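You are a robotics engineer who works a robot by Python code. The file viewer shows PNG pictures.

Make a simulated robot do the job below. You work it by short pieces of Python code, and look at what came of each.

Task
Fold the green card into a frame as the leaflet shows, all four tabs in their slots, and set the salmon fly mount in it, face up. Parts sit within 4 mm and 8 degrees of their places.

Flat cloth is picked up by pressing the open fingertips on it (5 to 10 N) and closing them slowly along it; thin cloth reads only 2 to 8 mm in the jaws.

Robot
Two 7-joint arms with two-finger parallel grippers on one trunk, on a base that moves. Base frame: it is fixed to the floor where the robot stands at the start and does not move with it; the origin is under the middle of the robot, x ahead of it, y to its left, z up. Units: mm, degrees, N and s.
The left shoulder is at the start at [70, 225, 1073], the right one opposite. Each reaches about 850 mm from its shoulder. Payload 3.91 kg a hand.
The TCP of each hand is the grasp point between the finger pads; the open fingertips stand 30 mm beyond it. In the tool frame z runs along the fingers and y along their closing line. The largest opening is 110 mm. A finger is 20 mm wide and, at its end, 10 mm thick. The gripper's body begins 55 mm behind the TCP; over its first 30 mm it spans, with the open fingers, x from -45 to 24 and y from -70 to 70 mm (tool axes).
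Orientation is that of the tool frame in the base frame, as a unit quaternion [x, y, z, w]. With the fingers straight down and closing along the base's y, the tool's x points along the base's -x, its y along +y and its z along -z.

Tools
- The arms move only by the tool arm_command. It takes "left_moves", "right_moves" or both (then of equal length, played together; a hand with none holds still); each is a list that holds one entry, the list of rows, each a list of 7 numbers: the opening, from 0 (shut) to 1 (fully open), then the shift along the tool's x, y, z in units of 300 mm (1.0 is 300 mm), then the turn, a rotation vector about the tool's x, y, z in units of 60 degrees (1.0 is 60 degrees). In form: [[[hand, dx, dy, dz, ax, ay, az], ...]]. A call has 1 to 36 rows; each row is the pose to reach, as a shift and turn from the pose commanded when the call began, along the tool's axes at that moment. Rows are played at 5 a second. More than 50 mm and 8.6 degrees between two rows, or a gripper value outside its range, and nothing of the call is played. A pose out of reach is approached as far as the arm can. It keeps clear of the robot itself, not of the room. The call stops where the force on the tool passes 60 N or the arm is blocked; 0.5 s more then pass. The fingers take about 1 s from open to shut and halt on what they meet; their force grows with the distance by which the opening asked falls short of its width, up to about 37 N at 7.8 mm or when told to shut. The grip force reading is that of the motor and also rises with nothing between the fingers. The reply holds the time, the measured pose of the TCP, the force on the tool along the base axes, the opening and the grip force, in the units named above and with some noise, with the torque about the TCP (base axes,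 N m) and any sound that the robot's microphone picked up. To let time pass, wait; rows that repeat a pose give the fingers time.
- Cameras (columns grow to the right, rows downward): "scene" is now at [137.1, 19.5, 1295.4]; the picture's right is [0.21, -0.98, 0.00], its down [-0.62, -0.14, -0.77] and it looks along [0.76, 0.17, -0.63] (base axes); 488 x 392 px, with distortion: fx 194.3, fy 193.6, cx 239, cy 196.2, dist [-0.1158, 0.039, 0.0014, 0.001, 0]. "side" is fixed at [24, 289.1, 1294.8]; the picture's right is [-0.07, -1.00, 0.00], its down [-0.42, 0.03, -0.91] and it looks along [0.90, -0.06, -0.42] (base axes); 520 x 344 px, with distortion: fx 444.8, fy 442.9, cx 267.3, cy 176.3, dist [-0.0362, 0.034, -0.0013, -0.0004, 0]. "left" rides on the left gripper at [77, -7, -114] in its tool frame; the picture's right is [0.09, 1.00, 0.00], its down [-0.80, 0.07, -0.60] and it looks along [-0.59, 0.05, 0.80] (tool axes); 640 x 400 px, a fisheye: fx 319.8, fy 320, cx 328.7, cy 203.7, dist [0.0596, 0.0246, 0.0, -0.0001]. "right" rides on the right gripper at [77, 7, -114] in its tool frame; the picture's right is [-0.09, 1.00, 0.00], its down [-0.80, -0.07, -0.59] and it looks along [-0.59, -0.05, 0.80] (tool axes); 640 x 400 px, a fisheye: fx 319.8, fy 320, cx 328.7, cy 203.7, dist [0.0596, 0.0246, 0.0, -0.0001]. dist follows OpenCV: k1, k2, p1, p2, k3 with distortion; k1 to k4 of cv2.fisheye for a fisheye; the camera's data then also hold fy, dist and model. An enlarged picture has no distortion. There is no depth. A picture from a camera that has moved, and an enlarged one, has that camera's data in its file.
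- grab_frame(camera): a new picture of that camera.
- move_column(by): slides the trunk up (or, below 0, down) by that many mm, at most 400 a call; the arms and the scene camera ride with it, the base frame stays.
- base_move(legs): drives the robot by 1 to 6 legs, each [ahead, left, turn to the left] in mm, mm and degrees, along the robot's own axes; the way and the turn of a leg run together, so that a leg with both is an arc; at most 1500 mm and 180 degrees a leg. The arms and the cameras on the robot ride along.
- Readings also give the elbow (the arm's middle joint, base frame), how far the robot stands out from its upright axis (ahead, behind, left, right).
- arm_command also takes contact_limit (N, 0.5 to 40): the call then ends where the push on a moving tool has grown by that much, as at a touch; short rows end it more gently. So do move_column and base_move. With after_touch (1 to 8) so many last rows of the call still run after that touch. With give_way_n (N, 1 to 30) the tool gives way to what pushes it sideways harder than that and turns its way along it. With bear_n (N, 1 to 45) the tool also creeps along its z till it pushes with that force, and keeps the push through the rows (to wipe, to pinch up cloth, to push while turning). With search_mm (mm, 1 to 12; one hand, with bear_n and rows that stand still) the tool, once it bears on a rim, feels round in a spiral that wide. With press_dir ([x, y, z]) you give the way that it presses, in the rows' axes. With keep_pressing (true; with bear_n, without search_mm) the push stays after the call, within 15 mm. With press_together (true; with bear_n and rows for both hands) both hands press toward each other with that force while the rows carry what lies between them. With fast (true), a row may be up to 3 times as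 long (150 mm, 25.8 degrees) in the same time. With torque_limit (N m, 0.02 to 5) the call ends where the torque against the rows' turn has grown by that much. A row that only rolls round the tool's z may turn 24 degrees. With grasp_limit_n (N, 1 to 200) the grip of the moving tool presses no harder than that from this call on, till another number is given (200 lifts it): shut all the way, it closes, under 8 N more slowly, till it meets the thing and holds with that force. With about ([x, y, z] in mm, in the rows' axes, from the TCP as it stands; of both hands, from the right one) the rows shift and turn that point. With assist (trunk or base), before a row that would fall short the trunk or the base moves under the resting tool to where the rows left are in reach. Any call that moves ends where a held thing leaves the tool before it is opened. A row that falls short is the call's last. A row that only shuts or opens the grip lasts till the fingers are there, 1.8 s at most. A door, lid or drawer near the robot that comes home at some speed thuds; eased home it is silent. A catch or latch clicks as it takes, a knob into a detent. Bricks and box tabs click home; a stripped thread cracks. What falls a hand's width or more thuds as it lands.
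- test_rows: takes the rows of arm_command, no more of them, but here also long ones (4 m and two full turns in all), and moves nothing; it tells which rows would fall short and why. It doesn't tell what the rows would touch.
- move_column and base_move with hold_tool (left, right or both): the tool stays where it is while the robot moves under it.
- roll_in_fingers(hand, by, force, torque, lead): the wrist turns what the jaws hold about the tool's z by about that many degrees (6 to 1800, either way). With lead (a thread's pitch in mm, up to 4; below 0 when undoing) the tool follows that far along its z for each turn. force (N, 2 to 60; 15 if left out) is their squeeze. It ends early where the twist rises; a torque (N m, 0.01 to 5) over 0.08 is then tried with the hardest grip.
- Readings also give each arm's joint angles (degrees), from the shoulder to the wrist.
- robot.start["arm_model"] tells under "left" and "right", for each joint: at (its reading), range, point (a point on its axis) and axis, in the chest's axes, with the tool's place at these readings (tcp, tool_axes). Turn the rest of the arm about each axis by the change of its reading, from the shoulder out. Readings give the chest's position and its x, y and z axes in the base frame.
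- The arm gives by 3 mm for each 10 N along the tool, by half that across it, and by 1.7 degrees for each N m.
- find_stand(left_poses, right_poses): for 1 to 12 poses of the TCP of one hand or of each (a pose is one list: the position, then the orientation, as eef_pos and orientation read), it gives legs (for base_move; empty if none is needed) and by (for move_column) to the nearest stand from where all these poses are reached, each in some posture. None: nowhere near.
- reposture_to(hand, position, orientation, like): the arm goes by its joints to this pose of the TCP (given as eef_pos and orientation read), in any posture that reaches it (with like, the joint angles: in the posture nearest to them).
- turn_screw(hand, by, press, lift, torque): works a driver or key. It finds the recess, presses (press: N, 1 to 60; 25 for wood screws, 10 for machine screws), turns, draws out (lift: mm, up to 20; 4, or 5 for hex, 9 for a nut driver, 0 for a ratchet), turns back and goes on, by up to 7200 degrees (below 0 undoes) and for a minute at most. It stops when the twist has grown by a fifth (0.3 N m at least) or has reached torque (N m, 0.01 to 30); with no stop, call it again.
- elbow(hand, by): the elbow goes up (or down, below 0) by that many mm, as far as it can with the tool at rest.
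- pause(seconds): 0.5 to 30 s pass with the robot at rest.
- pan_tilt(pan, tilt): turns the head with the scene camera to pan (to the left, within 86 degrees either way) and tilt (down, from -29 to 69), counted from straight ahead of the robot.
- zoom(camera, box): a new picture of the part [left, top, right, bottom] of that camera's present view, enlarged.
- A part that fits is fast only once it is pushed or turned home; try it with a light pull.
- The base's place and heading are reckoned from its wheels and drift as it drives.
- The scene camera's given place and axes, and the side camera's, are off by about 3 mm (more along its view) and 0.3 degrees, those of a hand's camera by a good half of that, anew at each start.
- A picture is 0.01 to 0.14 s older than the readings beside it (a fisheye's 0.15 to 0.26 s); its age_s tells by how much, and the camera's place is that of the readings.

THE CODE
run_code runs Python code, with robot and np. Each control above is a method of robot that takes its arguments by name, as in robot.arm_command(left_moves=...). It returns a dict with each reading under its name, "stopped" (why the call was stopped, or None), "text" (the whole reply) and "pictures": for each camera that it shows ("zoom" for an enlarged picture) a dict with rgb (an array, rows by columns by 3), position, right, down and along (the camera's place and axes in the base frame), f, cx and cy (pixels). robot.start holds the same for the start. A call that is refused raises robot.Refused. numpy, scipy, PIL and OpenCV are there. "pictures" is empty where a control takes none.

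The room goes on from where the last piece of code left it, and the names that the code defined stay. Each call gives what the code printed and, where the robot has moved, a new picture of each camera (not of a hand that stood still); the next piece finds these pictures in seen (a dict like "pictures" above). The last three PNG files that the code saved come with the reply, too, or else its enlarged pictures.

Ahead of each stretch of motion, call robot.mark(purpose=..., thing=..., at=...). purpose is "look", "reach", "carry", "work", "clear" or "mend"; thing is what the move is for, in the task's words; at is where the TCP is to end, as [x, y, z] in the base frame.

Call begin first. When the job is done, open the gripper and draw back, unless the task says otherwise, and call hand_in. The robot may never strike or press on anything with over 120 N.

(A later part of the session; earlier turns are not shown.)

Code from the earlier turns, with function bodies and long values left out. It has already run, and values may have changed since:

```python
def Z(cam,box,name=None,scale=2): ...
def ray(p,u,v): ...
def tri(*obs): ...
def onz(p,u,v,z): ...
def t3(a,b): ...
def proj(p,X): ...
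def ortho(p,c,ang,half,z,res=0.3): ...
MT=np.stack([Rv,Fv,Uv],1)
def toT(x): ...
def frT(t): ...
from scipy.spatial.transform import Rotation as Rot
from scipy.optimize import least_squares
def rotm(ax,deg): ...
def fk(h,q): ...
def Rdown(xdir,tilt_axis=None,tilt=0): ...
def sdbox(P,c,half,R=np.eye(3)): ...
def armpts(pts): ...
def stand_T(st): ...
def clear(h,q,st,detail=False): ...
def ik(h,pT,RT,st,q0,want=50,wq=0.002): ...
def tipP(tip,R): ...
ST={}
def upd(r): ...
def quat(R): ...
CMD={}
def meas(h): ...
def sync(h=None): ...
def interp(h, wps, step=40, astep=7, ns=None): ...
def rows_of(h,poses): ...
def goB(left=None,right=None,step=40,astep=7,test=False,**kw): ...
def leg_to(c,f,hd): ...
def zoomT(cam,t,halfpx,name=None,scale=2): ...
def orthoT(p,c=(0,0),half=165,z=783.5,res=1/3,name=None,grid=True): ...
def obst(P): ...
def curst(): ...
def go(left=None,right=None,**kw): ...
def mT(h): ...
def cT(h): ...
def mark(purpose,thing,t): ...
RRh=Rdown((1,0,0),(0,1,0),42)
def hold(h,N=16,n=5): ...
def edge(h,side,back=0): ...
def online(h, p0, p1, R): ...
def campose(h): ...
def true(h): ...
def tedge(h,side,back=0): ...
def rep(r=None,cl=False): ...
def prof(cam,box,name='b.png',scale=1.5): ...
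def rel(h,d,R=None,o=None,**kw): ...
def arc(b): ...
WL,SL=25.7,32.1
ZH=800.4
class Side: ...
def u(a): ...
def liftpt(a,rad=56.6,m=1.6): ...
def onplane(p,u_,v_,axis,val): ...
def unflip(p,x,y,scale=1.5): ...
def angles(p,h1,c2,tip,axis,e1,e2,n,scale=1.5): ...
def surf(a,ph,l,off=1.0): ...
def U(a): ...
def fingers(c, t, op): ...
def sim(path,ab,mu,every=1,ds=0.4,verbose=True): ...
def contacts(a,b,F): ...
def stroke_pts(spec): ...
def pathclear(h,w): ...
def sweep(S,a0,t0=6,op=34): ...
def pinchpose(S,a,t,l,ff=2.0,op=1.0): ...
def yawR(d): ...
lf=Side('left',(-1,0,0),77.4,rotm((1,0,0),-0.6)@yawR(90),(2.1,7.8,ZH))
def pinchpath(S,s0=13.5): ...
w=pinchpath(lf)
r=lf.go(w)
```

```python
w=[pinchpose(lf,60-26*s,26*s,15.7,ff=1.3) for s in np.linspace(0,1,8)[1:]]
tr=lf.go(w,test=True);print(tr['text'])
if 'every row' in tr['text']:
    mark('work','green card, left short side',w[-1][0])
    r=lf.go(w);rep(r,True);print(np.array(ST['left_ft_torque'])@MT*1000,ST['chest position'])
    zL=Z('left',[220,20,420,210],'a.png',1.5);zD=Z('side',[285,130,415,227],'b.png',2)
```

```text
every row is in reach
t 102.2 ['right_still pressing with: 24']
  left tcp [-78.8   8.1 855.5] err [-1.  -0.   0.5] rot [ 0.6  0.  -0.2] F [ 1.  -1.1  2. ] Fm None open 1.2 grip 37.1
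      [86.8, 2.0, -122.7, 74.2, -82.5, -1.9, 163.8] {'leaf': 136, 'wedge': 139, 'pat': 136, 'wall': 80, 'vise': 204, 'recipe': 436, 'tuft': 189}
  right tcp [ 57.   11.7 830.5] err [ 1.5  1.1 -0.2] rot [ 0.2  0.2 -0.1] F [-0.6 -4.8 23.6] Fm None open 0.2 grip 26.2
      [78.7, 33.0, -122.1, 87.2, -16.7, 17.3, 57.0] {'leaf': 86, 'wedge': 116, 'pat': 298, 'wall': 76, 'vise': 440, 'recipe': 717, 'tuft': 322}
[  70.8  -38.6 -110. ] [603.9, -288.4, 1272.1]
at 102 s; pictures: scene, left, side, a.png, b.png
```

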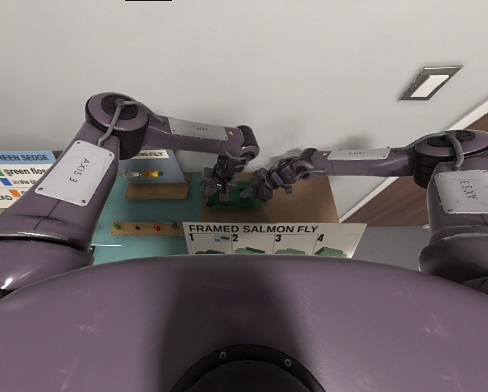

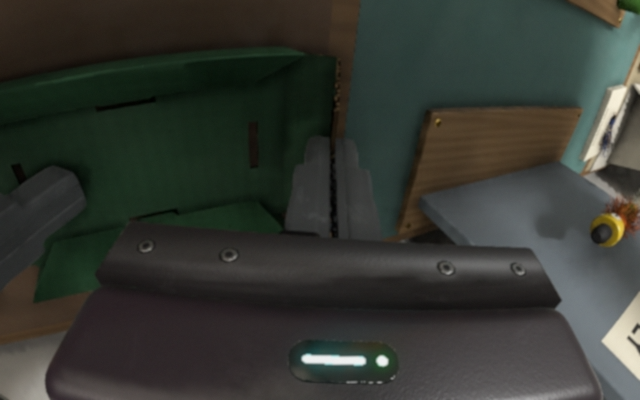

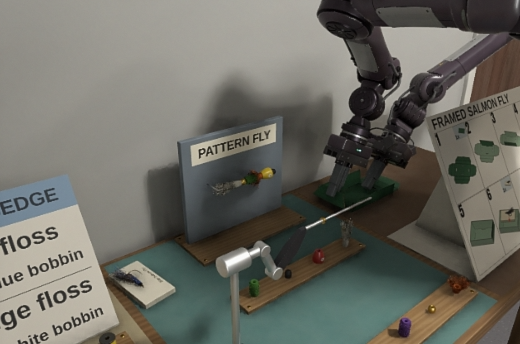

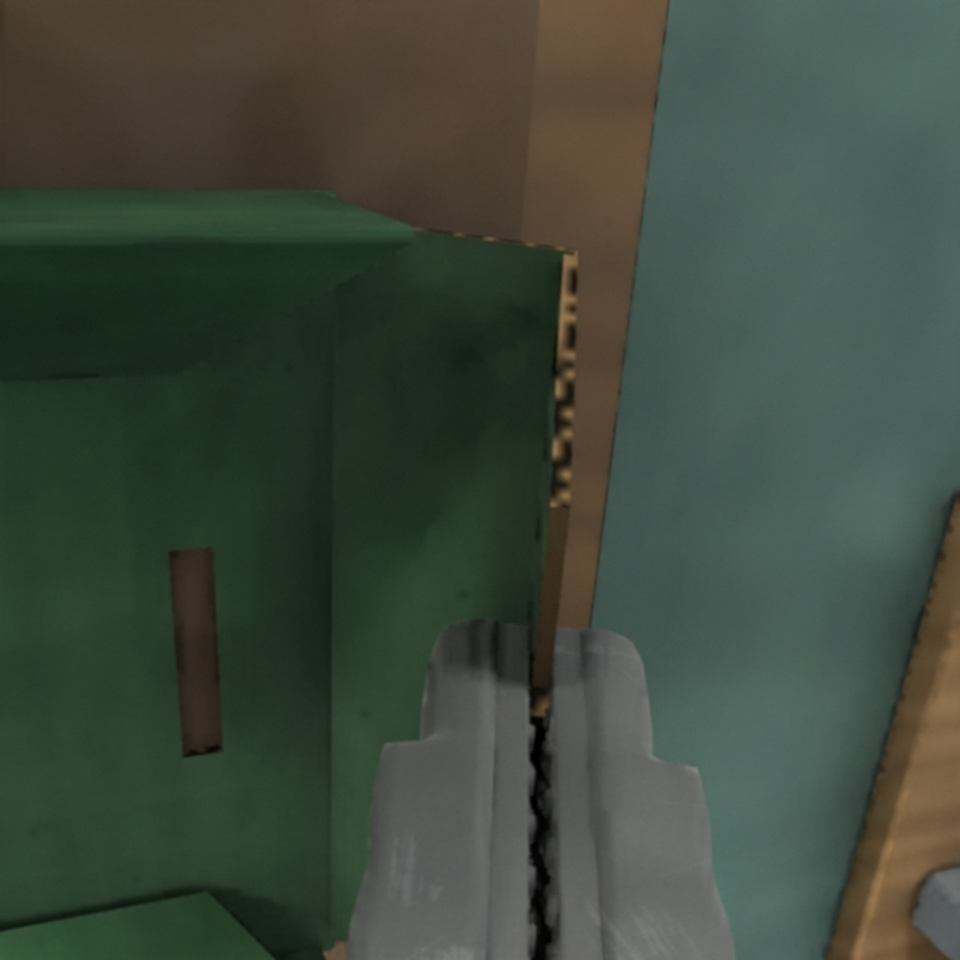

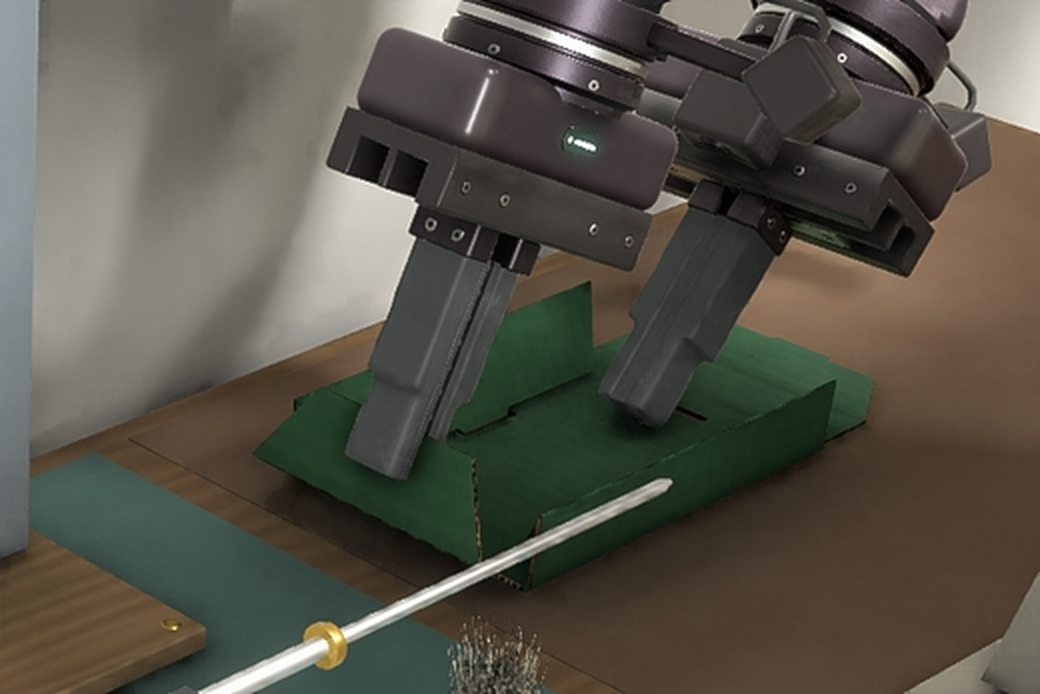

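```python
def hop(S,t0):
    m=S.where('mid')
    return [S.pose(m+[0,1],t0,34,'mid')]+[S.pose(p,t,34,'mid') for p,t in (((17,31),t0-2),((18.5,37),t0-7),((21,45),t0-13),((26,52),8),((40,55),5),((54,54),5))]+[S.pose((36,50),5,34,'innerback')]
w=hop(lf,26);print(pathclear('left',w))
mark('work','green card, left short side',w[-1][0])
r=lf.go(w);rep(r,True)
zL=Z('left',[150,20,400,210],'a.png',1.5);zD=Z('side',[285,150,385,227],'b.png',2)
```

```text
[(0.0, 137, 134, 79), (0.0, 141, 128, 79), (0.0, 148, 114, 78), (0.0, 154, 96, 78), (0.0, 155, 78, 78), (0.0, 155, 58, 78), (0.0, 155, 47, 78), (0.0, 155, 39, 78)]
t 104.7 ['right_still pressing with: 24']
  left tcp [-136.4    9.1  882.5] err [-0.8  1.  -0.1] rot [ 0.7  0.  -0.3] F [ 0.  -0.3 -0.3] Fm None open 34.0 grip 0.0
      [94.0, 30.6, -120.0, 95.7, -66.5, -1.6, 154.1] {'leaf': 151, 'wedge': 150, 'pat': 43, 'wall': 81, 'vise': 210, 'recipe': 349, 'tuft': 152}
  right tcp [ 56.9  11.9 830.6] err [ 1.5  1.2 -0.1] rot [ 0.1  0.1 -0.1] F [ 1.  -4.6 24.1] Fm None open 0.2 grip 26.0
      [78.7, 33.0, -122.1, 87.2, -16.7, 17.3, 57.0] {'leaf': 86, 'wedge': 116, 'pat': 298, 'wall': 77, 'vise': 439, 'recipe': 717, 'tuft': 322}
at 105 s; pictures: scene, left, side, a.png, b.png
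```

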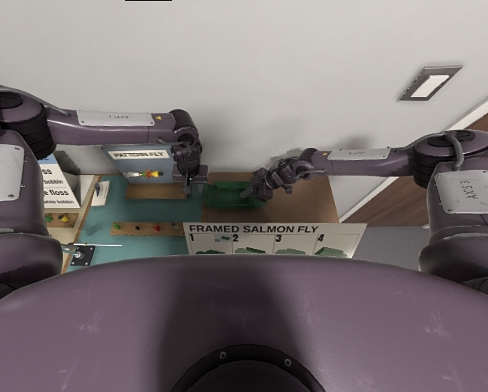

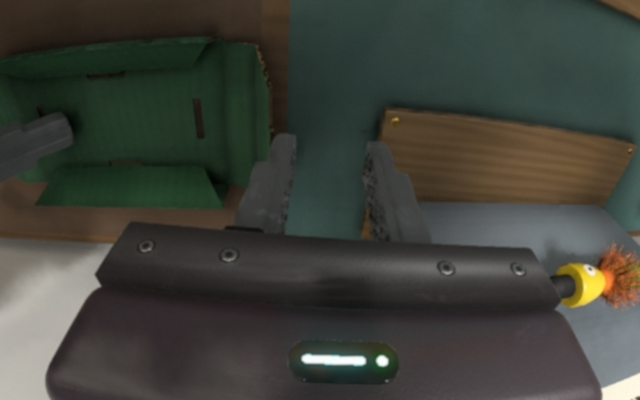

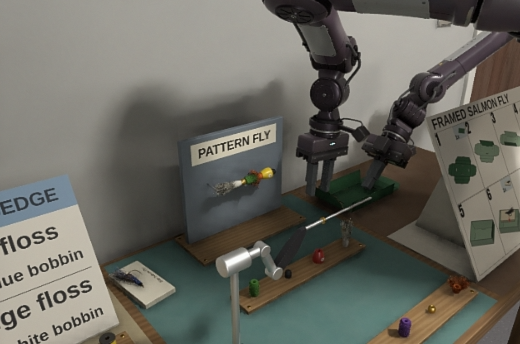

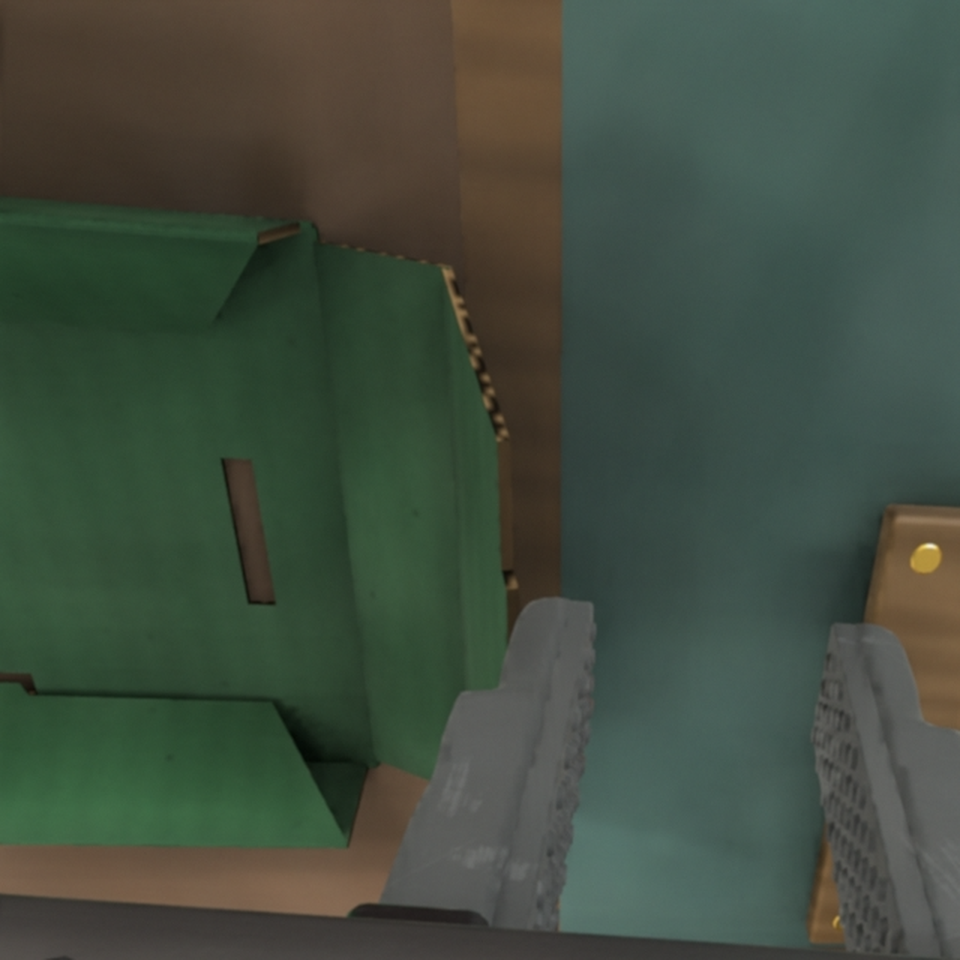

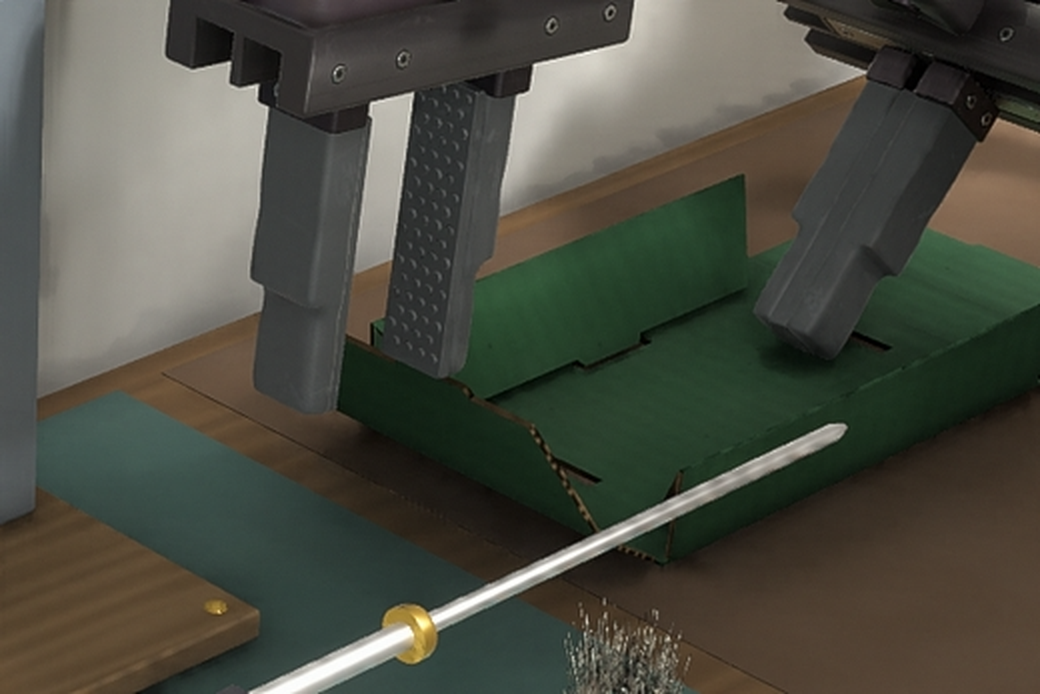

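```python
def fitflap(S,obs,lat=(0,-1,0),hw=(49.3,32.7),x0=(40,80)):
    lat=np.array(lat,float)
    def pts(x): 
        C=WL*u(x[0]);return [S.pt((0,0))+lat*hw[0],S.pt(C)+lat*hw[0],S.pt(C+29.7*u(x[1]))+lat*hw[1]]
    def res(x):
        out=[]
        for p,sc,px in obs:
            pr=[proj(p,frT(q)) for q in pts(x)];off=np.array(px[0])/sc-pr[0]
            for i in (1,2):
                if px[i] is not None: out+=list((pr[i]+off-np.array(px[i])/sc))
        return np.array(out)
    s=least_squares(res,x0);a,ph=s.x
    print('a %.1f phi %.1f b %.1f'%(a,ph,ph-a),'tip',WL*u(a)+SL*u(ph),'res',s.fun);return a,ph
fitflap(lf,[(zL,1.5,[(319,243),(447,268),(503,438)])])
fitflap(lf,[(zD,2,[(660,560),(594,531),(535,429)])])
fitflap(lf,[(zL,1.5,[(319,243),(447,268),(503,438)]),(zD,2,[(660,560),(594,531),(535,429)])])
print(onplane(zL,319/1.5,243/1.5,2,804))
```

```text
a 33.1 phi 70.8 b 37.6 tip [32.1 44.4] res [-0.2 -0.3 -0.  -0.5]
a 33.1 phi 68.5 b 35.4 tip [33.3 43.9] res [ 6.3  3.5 -0.8 -0.9]
a 32.9 phi 70.6 b 37.7 tip [32.2 44.3] res [ 0.1 -0.3  0.7 -0.7  6.2  3.7  0.5 -2. ]
[-78.5 -39.3 804. ]
at 105 s; pictures: none, as the robot has not moved
```

```python
lf.H[0]=-76.7
def overpath(S,tip,t0=5):
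    w=[S.pose((tip[0]+4.5,tip[1]+2),t0,34,'innerback'),S.pose((tip[0]+3.5,tip[1]-4),t0,34,'innerback'),S.pose((tip[0]-1.5,tip[1]-3.5),t0*.8,34,'innerback'),S.pose((23.3,44.3),t0*.6,34,'innerback')]
    for a,b,t in ((47,51,t0*.3),(55,58,0),(62,66,0),(68,77,0),(73,89,0),(77,102,0)): w.append(S.pose(surf(a,a+b,28.3,0),t,34,'innerback'))
    return w
w=overpath(lf,(32.2,44.3))
mark('work','green card, left short side',w[-1][0])
r=lf.go(w);rep(r,True);print(lf.where('inner'),lf.where('inner',mT))
zL=Z('left',[200,20,420,210],'a.png',1.5);zD=Z('side',[285,150,385,227],'b.png',2)
```

```text
t 107.2 ['right_still pressing with: 24']
  left tcp [-83.2   8.1 855.6] err [-2.  -0.  -0.3] rot [ 0.8 -0.1 -0.1] F [ 0.  -0.5  2.4] Fm None open 33.9 grip 0.1
      [89.2, 25.6, -118.2, 91.7, -61.6, -1.7, 155.6] {'leaf': 146, 'wedge': 140, 'pat': 76, 'wall': 81, 'vise': 193, 'recipe': 348, 'tuft': 153}
  right tcp [ 56.9  11.9 830.5] err [ 1.5  1.3 -0.2] rot [ 0.2  0.1 -0.1] F [ 1.2 -4.5 24.1] Fm None open 0.2 grip 26.0
      [78.8, 33.0, -122.1, 87.4, -16.8, 17.3, 57.1] {'leaf': 85, 'wedge': 115, 'pat': 297, 'wall': 77, 'vise': 438, 'recipe': 716, 'tuft': 321}
[-12.5  25.5] [-8.6 25.2]
at 107 s; pictures: scene, left, side, a.png, b.png
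```

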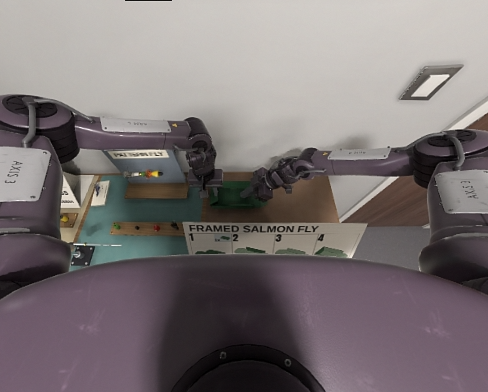

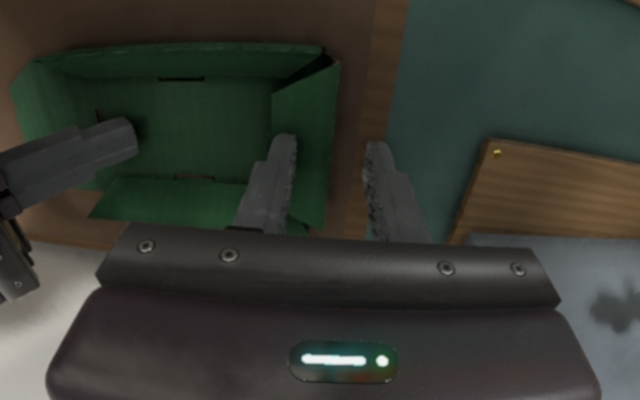

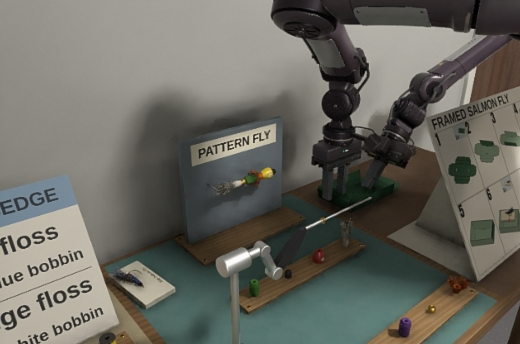

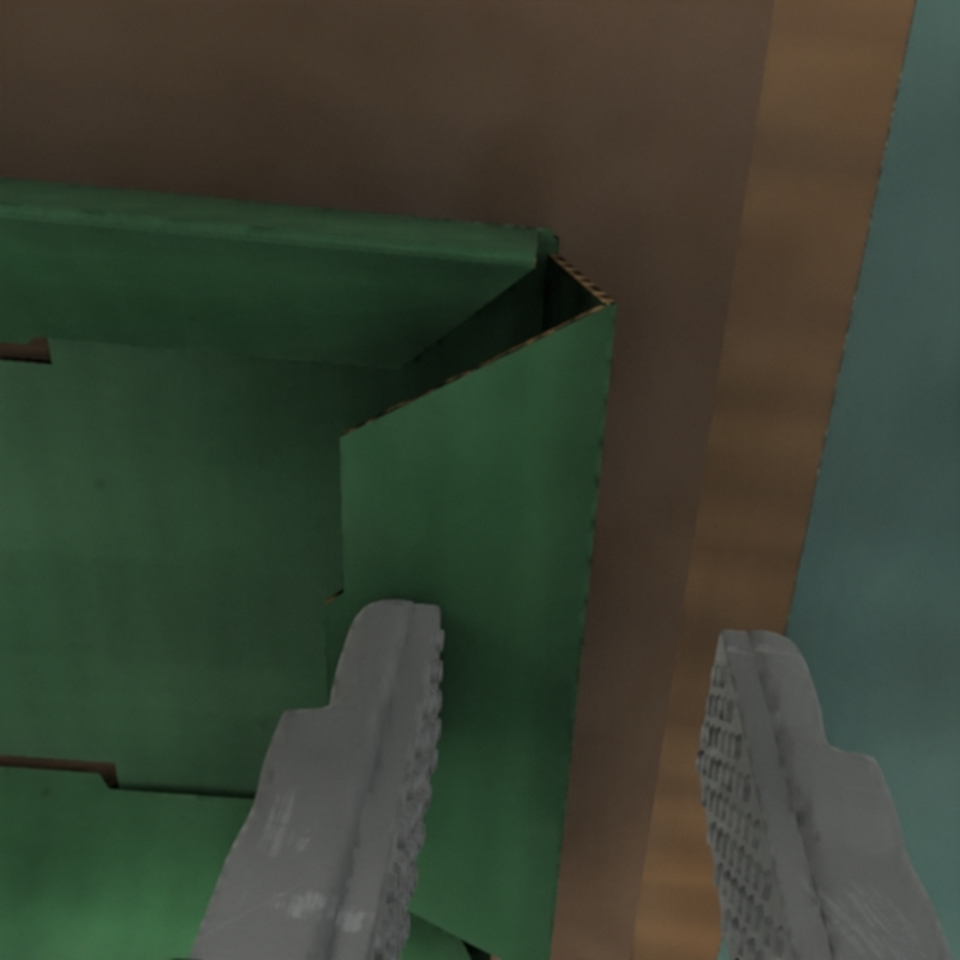

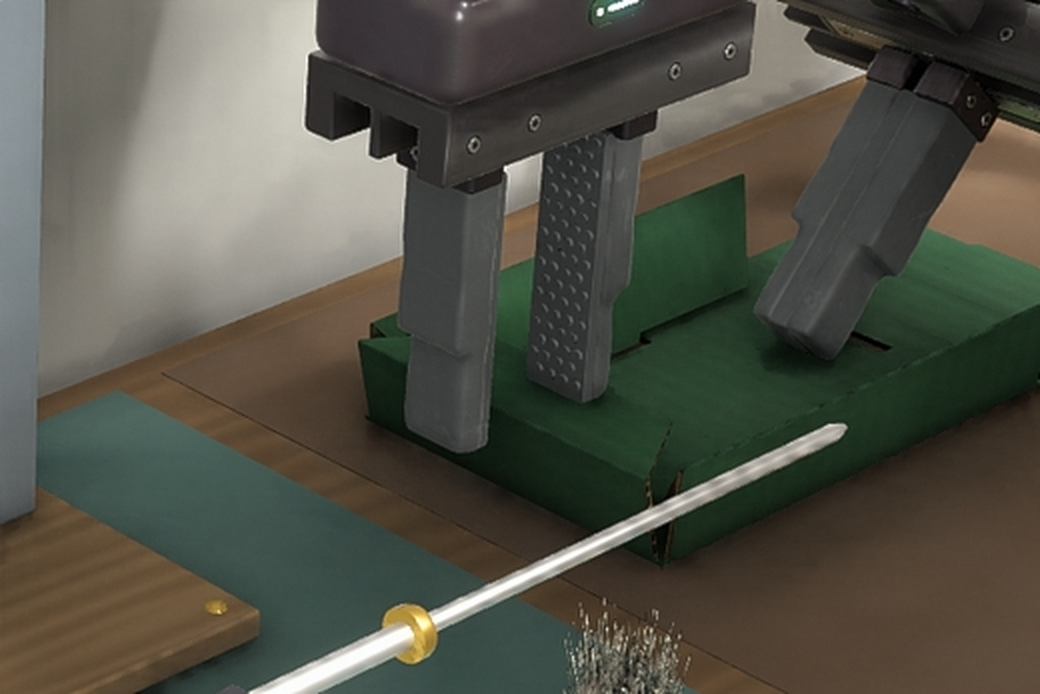

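```python
a,ph=fitflap(lf,[(zL,1.5,[(551,257),(610,304),(342,435)])],x0=(75,178))
off=(WL*u(a)[0]-16.7)-lf.where('inner')[0];print(off)
lf.H[0]+=float(np.clip(off,0,2.2))
w=[lf.pose(surf(a,ph,16.7,0),0,o,'inner') for a,ph,o in ((75,189,30),(77,200,26),(79,210,21),(81,218,17),(82,222,17))]
mark('work','green card, left tab',w[-1][0])
r=lf.go(w);rep(r);print(lf.where('inner'),lf.where('inner',mT))
zL=Z('left',[220,20,420,210],'a.png',1.5);zD=Z('side',[285,150,385,227],'b.png',2)
```

```text
a 74.6 phi 180.1 b 105.5 tip [-25.3  24.7] res [ 0.5 -0.2 -0.5 -0.3]
2.637287222282289
t 108.4 ['right_still pressing with: 24']
  left tcp [-75.9   9.1 844.5] err [-1.8  1.  -0.2] rot [ 0.3 -0.1 -0.1] F [0.4 0.5 2.4] Fm None open 17.2 grip 0.4
  right tcp [ 56.9  11.9 830.6] err [ 1.5  1.3 -0.1] rot [ 0.2  0.1 -0.1] F [ 1.2 -4.7 23.5] Fm None open 0.2 grip 25.7
[-8.8 14.3] [-5.7 14.1]
at 108 s; pictures: scene, left, side, a.png, b.png
```

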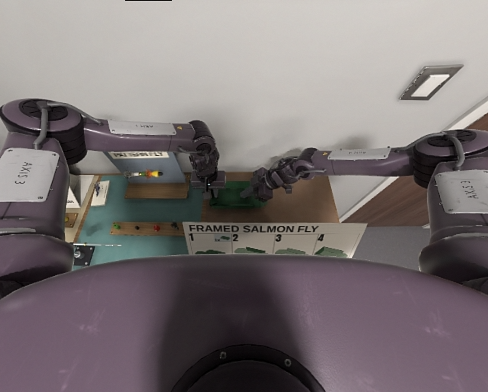

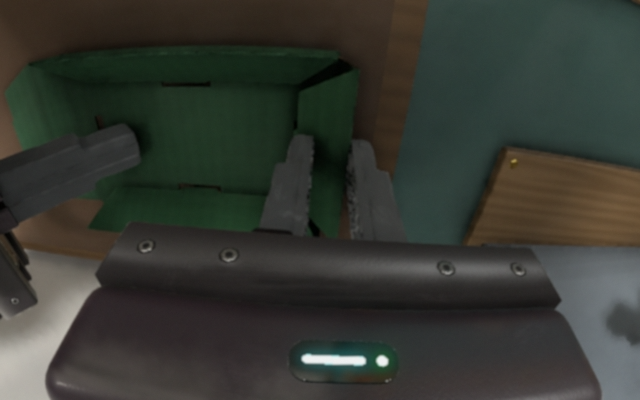

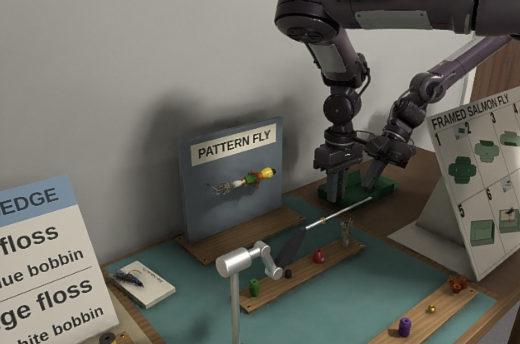

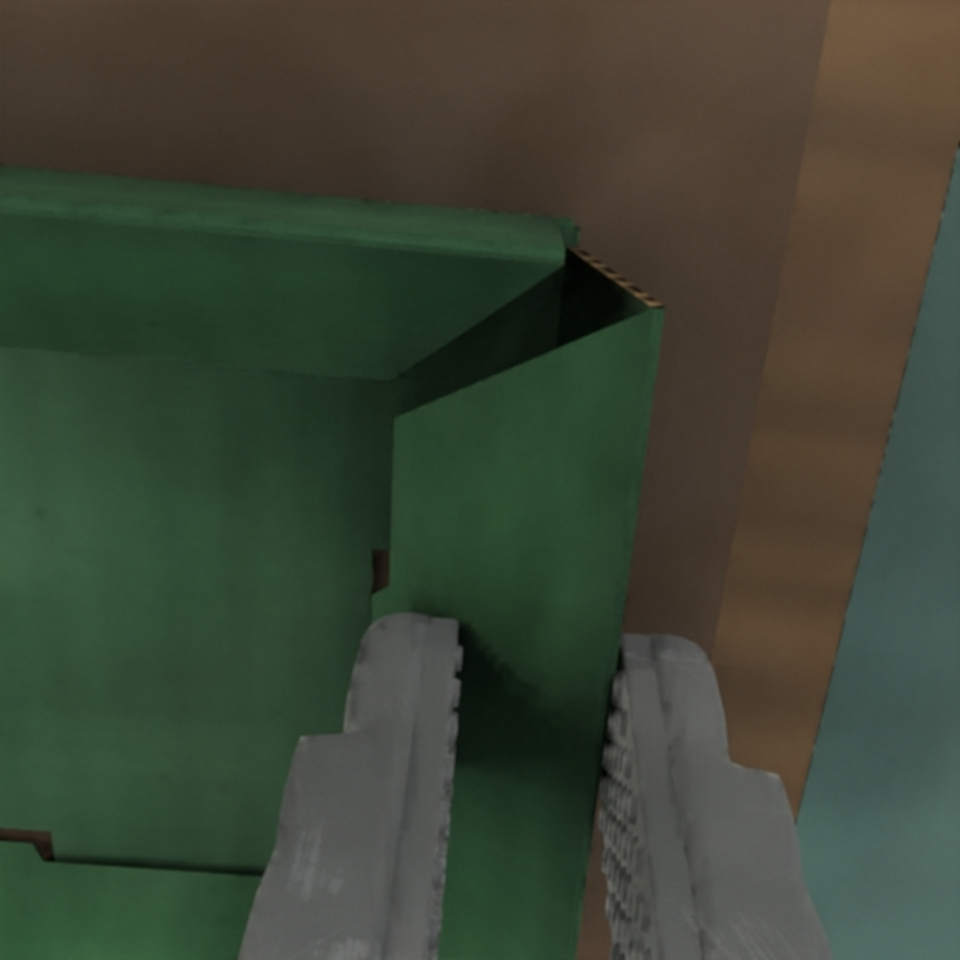

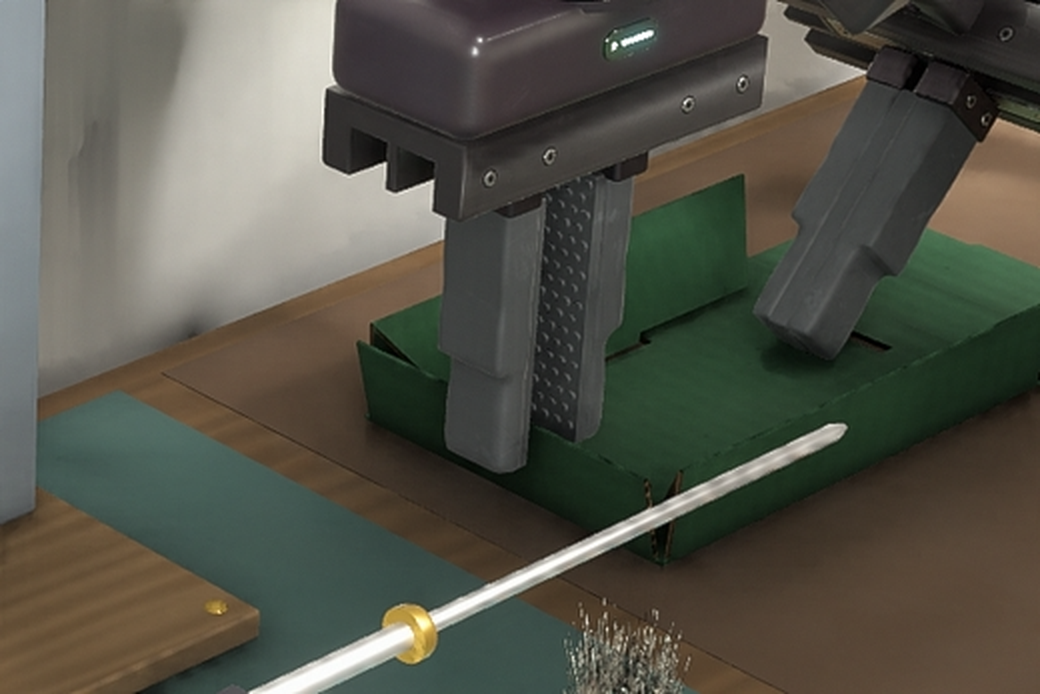

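```python
a,ph=fitflap(lf,[(zL,1.5,[(571,249),(657,307),(395,417)])],x0=(75,215))
m=lf.where('mid')
w=[lf.pose(m+d,0,o,'mid') for d,o in (((-0.5,-0.4),14),((-2,-1.2),11),((-3.7,-2.2),11),((-5.3,-3.2),11))]
mark('work','green card, left tab',w[-1][0])
r=lf.go(w);rep(r);print(lf.where('inner'),lf.where('inner',mT))
zL=Z('left',[220,20,420,210],'a.png',1.5);zD=Z('side',[285,150,385,227],'b.png',2)
```

```text
a 73.0 phi 212.4 b 139.4 tip [-19.6   7.4] res [-0.1 -1.6  0.2  0.6]
t 110.1 ['right_still pressing with: 24', 'heard: click']
  left tcp [-73.7   7.6 842.5] err [-4.8 -0.5  1. ] rot [ 0.4  0.3 -0. ] F [-5.2 -1.7  5.7] Fm None open 11.2 grip 3.1
  right tcp [ 56.8  12.  830.6] err [ 1.4  1.3 -0.1] rot [ 0.2  0.  -0.1] F [ 1.2 -4.8 22.8] Fm None open 0.2 grip 25.7
[-11.1  11.1] [-7.4 13.4]
at 110 s; pictures: scene, left, side, a.png, b.png
```

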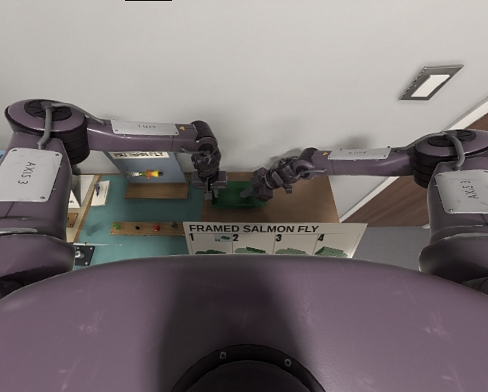

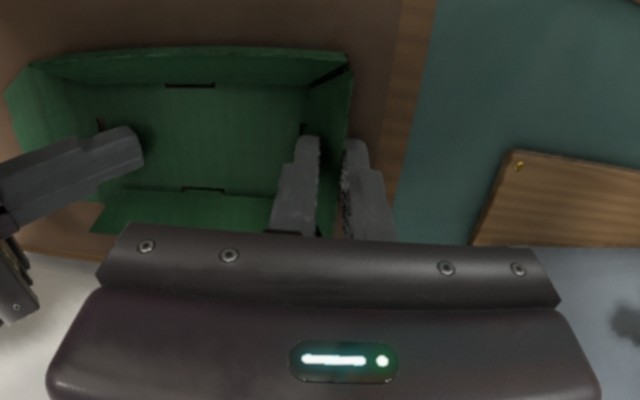

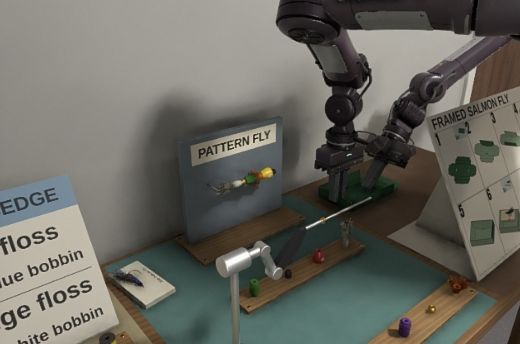

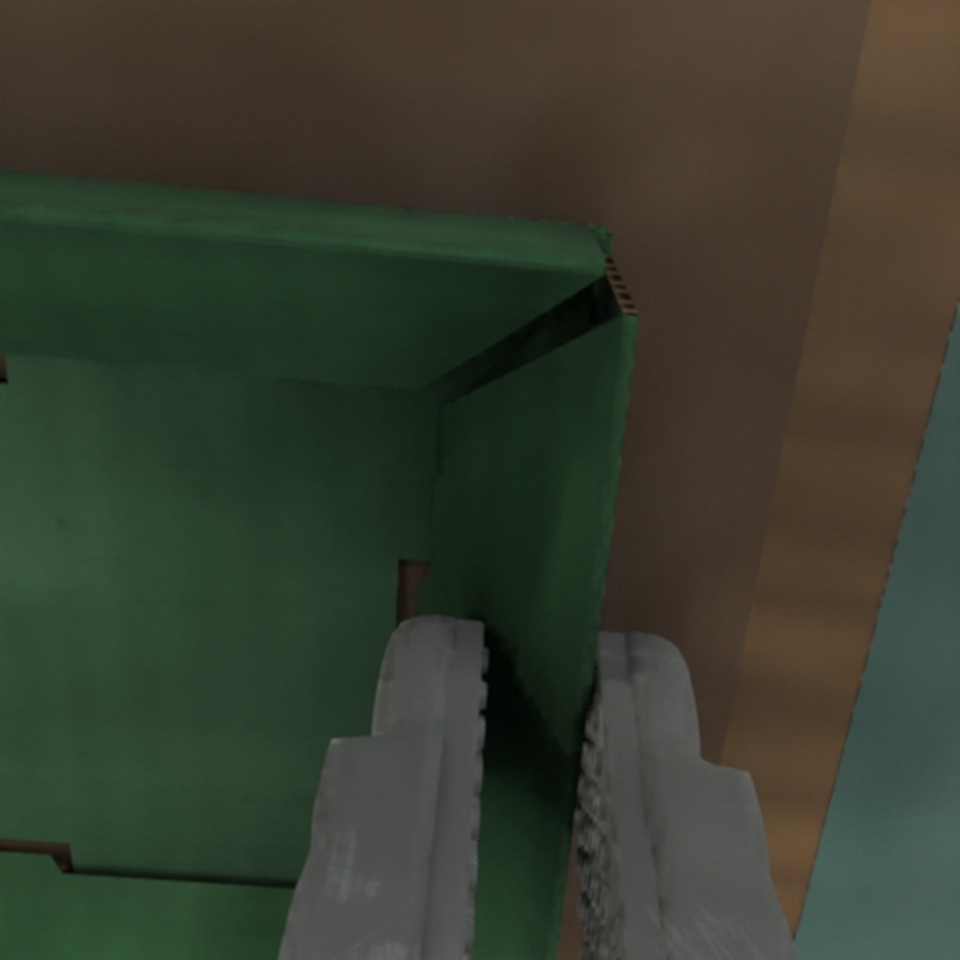

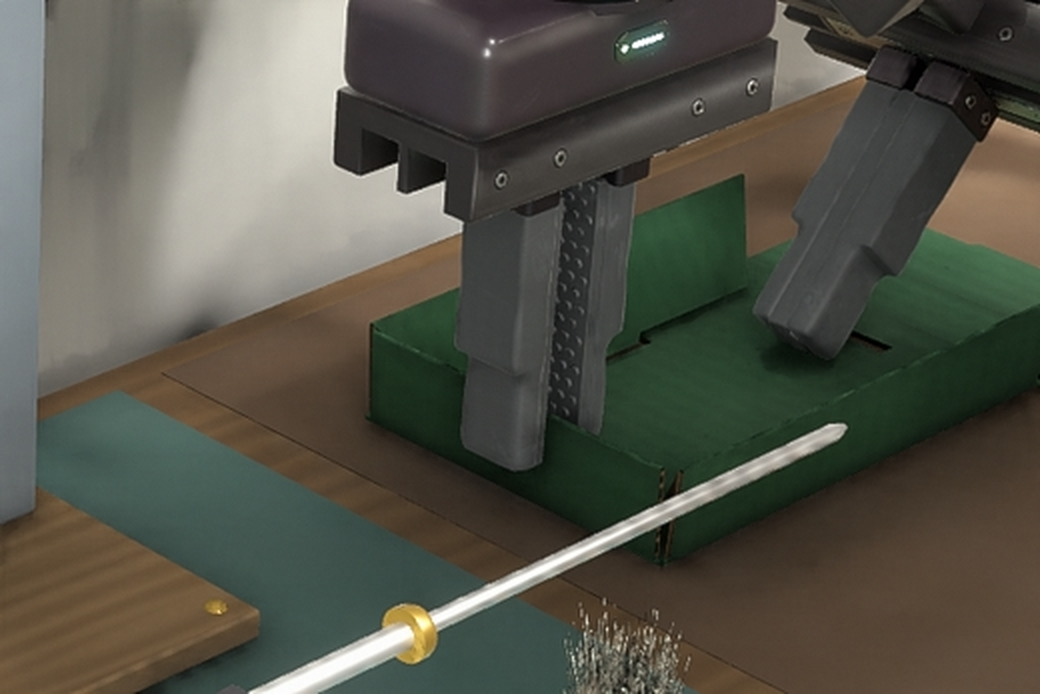

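```python
sync('right');pr=cT('right')[0]
wl=[lf.pose(p,0,o,'mid') for p,o in (((-3.3,12.5),26),((-3.3,14),26),((-3.3,22),26),((-3.5,33),26),((-8,40),24))]
wr=[(pr+d,RRh,0) for d in ((0,-1,2),(0,-2,6),(1,-2,18),(5,-2,36),(12,-2,52))]
mark('clear','green card, left short side',wl[-1][0])
r=go(wl,wr);rep(r)
p1=(mT('right')[0]+true('right')[0])/2;CMD['right']=(frT(p1),meas('right')[1])
RLh=rotm((0,0,1),8)@rotm((0,1,0),-35)@rotm((1,0,0),-0.6)@yawR(90)
RR0=Rdown((0,-1,0))
rt_=Side('right',(1,0,0),77.4,RR0,(0.5,8.5,ZH))
pe,Re,_=rt_.pose((62,12),-1.9,80)
def mid(R1,R2,s): return Rot.from_rotvec(Rot.from_matrix(R2@R1.T).as_rotvec()*s).as_matrix()@R1
Rl0=cT('left')[1]
wl=[(tipP((-45,3,845),mid(Rl0,RLh,.5)),mid(Rl0,RLh,.5),0),(tipP((-37,0,832),mid(Rl0,RLh,.9)),mid(Rl0,RLh,.9),0),(tipP((-36,0,812),RLh),RLh,0)]
wr=[((92,9,886),mid(RRh,Re,.5),40),((100,8.5,872),mid(RRh,Re,.93),80),(pe,Re,80)]
print(go(wl,wr,test=True,astep=8)['text']);print(pathclear('left',wl),pathclear('right',wr))
```

```text
t 112.5 []
  left tcp [-66.8   7.6 870.7] err [-0.3 -0.5  0.3] rot [ 0.3 -0.3 -0. ] F [0.4 0.3 0.1] Fm None open 23.0 grip 0.1
  right tcp [ 70.7   9.7 872.2] err [  3.   -0.8 -11.1] rot [-0.4 -1.2 -0.3] F [-0.5 -1.1  0.8] Fm None open 0.2 grip 25.7
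every row is in reach
[(0.0, 144, 58, 91), (0.0, 136, 35, 102), (0.0, 136, 32, 104)] [(0.0, 110, 295, 104), (0.0, 70, 261, 69), (0.0, 57, 253, 60)]
at 113 s; pictures: scene, right, left, side
```

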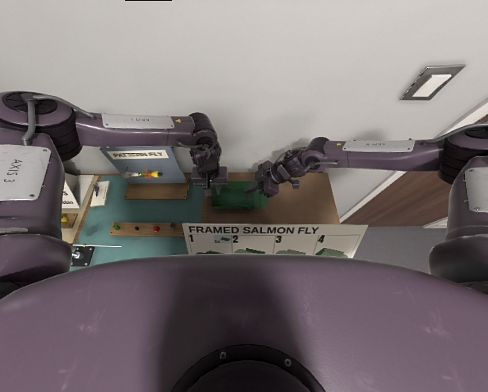

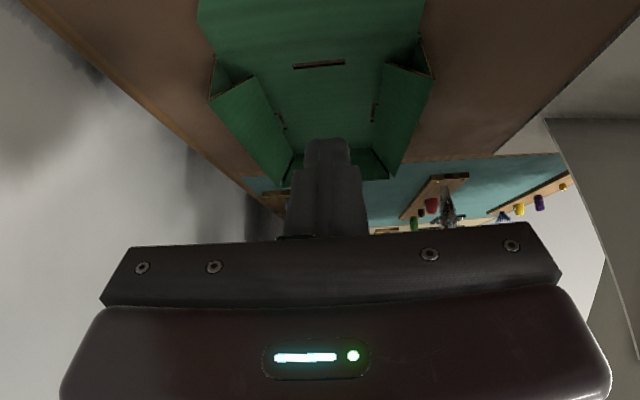

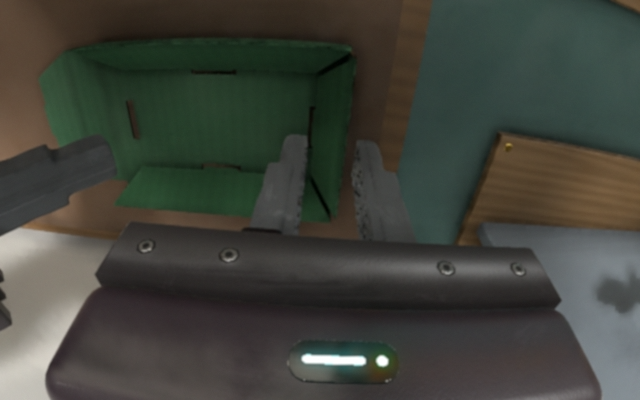

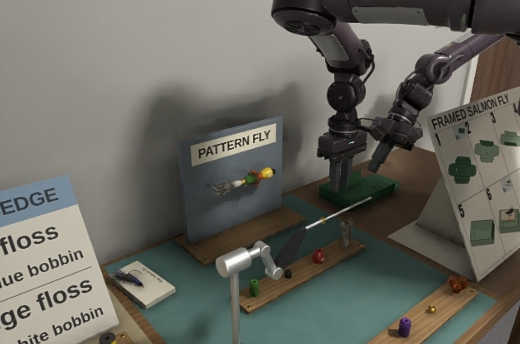

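```python
mark('reach','green card, right short side',wr[-1][0])
r=go(wl,wr,astep=8,step=15);rep(r,True)
p,R=mT('left');print('left low edge',p+R@[0,10,30])
zR=Z('right',[130,0,540,230],'c.png',1.5);orthoT(zR,c=(50,10),half=110,z=801.5,res=0.22,name='a.png');print(toT(zR['position']),mT('right')[0],rt_.where('outer',mT))
```

```text
t 116.4 []
  left tcp [-51.8  -2.5 835.6] err [ 1.3 -0.5 -1. ] rot [ 0.3  0.1 -0. ] F [ 0.2 -0.  -0.6] Fm None open 0.1 grip 29.0
      [73.9, 46.3, -110.6, 97.7, -30.6, 5.0, 144.1] {'leaf': 135, 'wedge': 133, 'pat': 35, 'wall': 106, 'vise': 116, 'recipe': 273, 'tuft': 93}
  right tcp [100.5   7.9 842.8] err [-0.4 -0.6 -0.9] rot [ 0.2 -0.2 -0.4] F [0.  0.2 0.8] Fm None open 80.0 grip 0.1
      [81.7, 21.1, -109.7, 86.9, -65.2, -6.4, 156.2] {'leaf': 108, 'wedge': 140, 'pat': 253, 'wall': 75, 'vise': 396, 'recipe': 670, 'tuft': 291}
left low edge [-44.3  -1.5 805.9]
[ 95.5 -69.1 957. ] [ 99.9   8.1 843.2] [61.2 11.7]
at 116 s; pictures: scene, right, left, side, c.png, a.png
```

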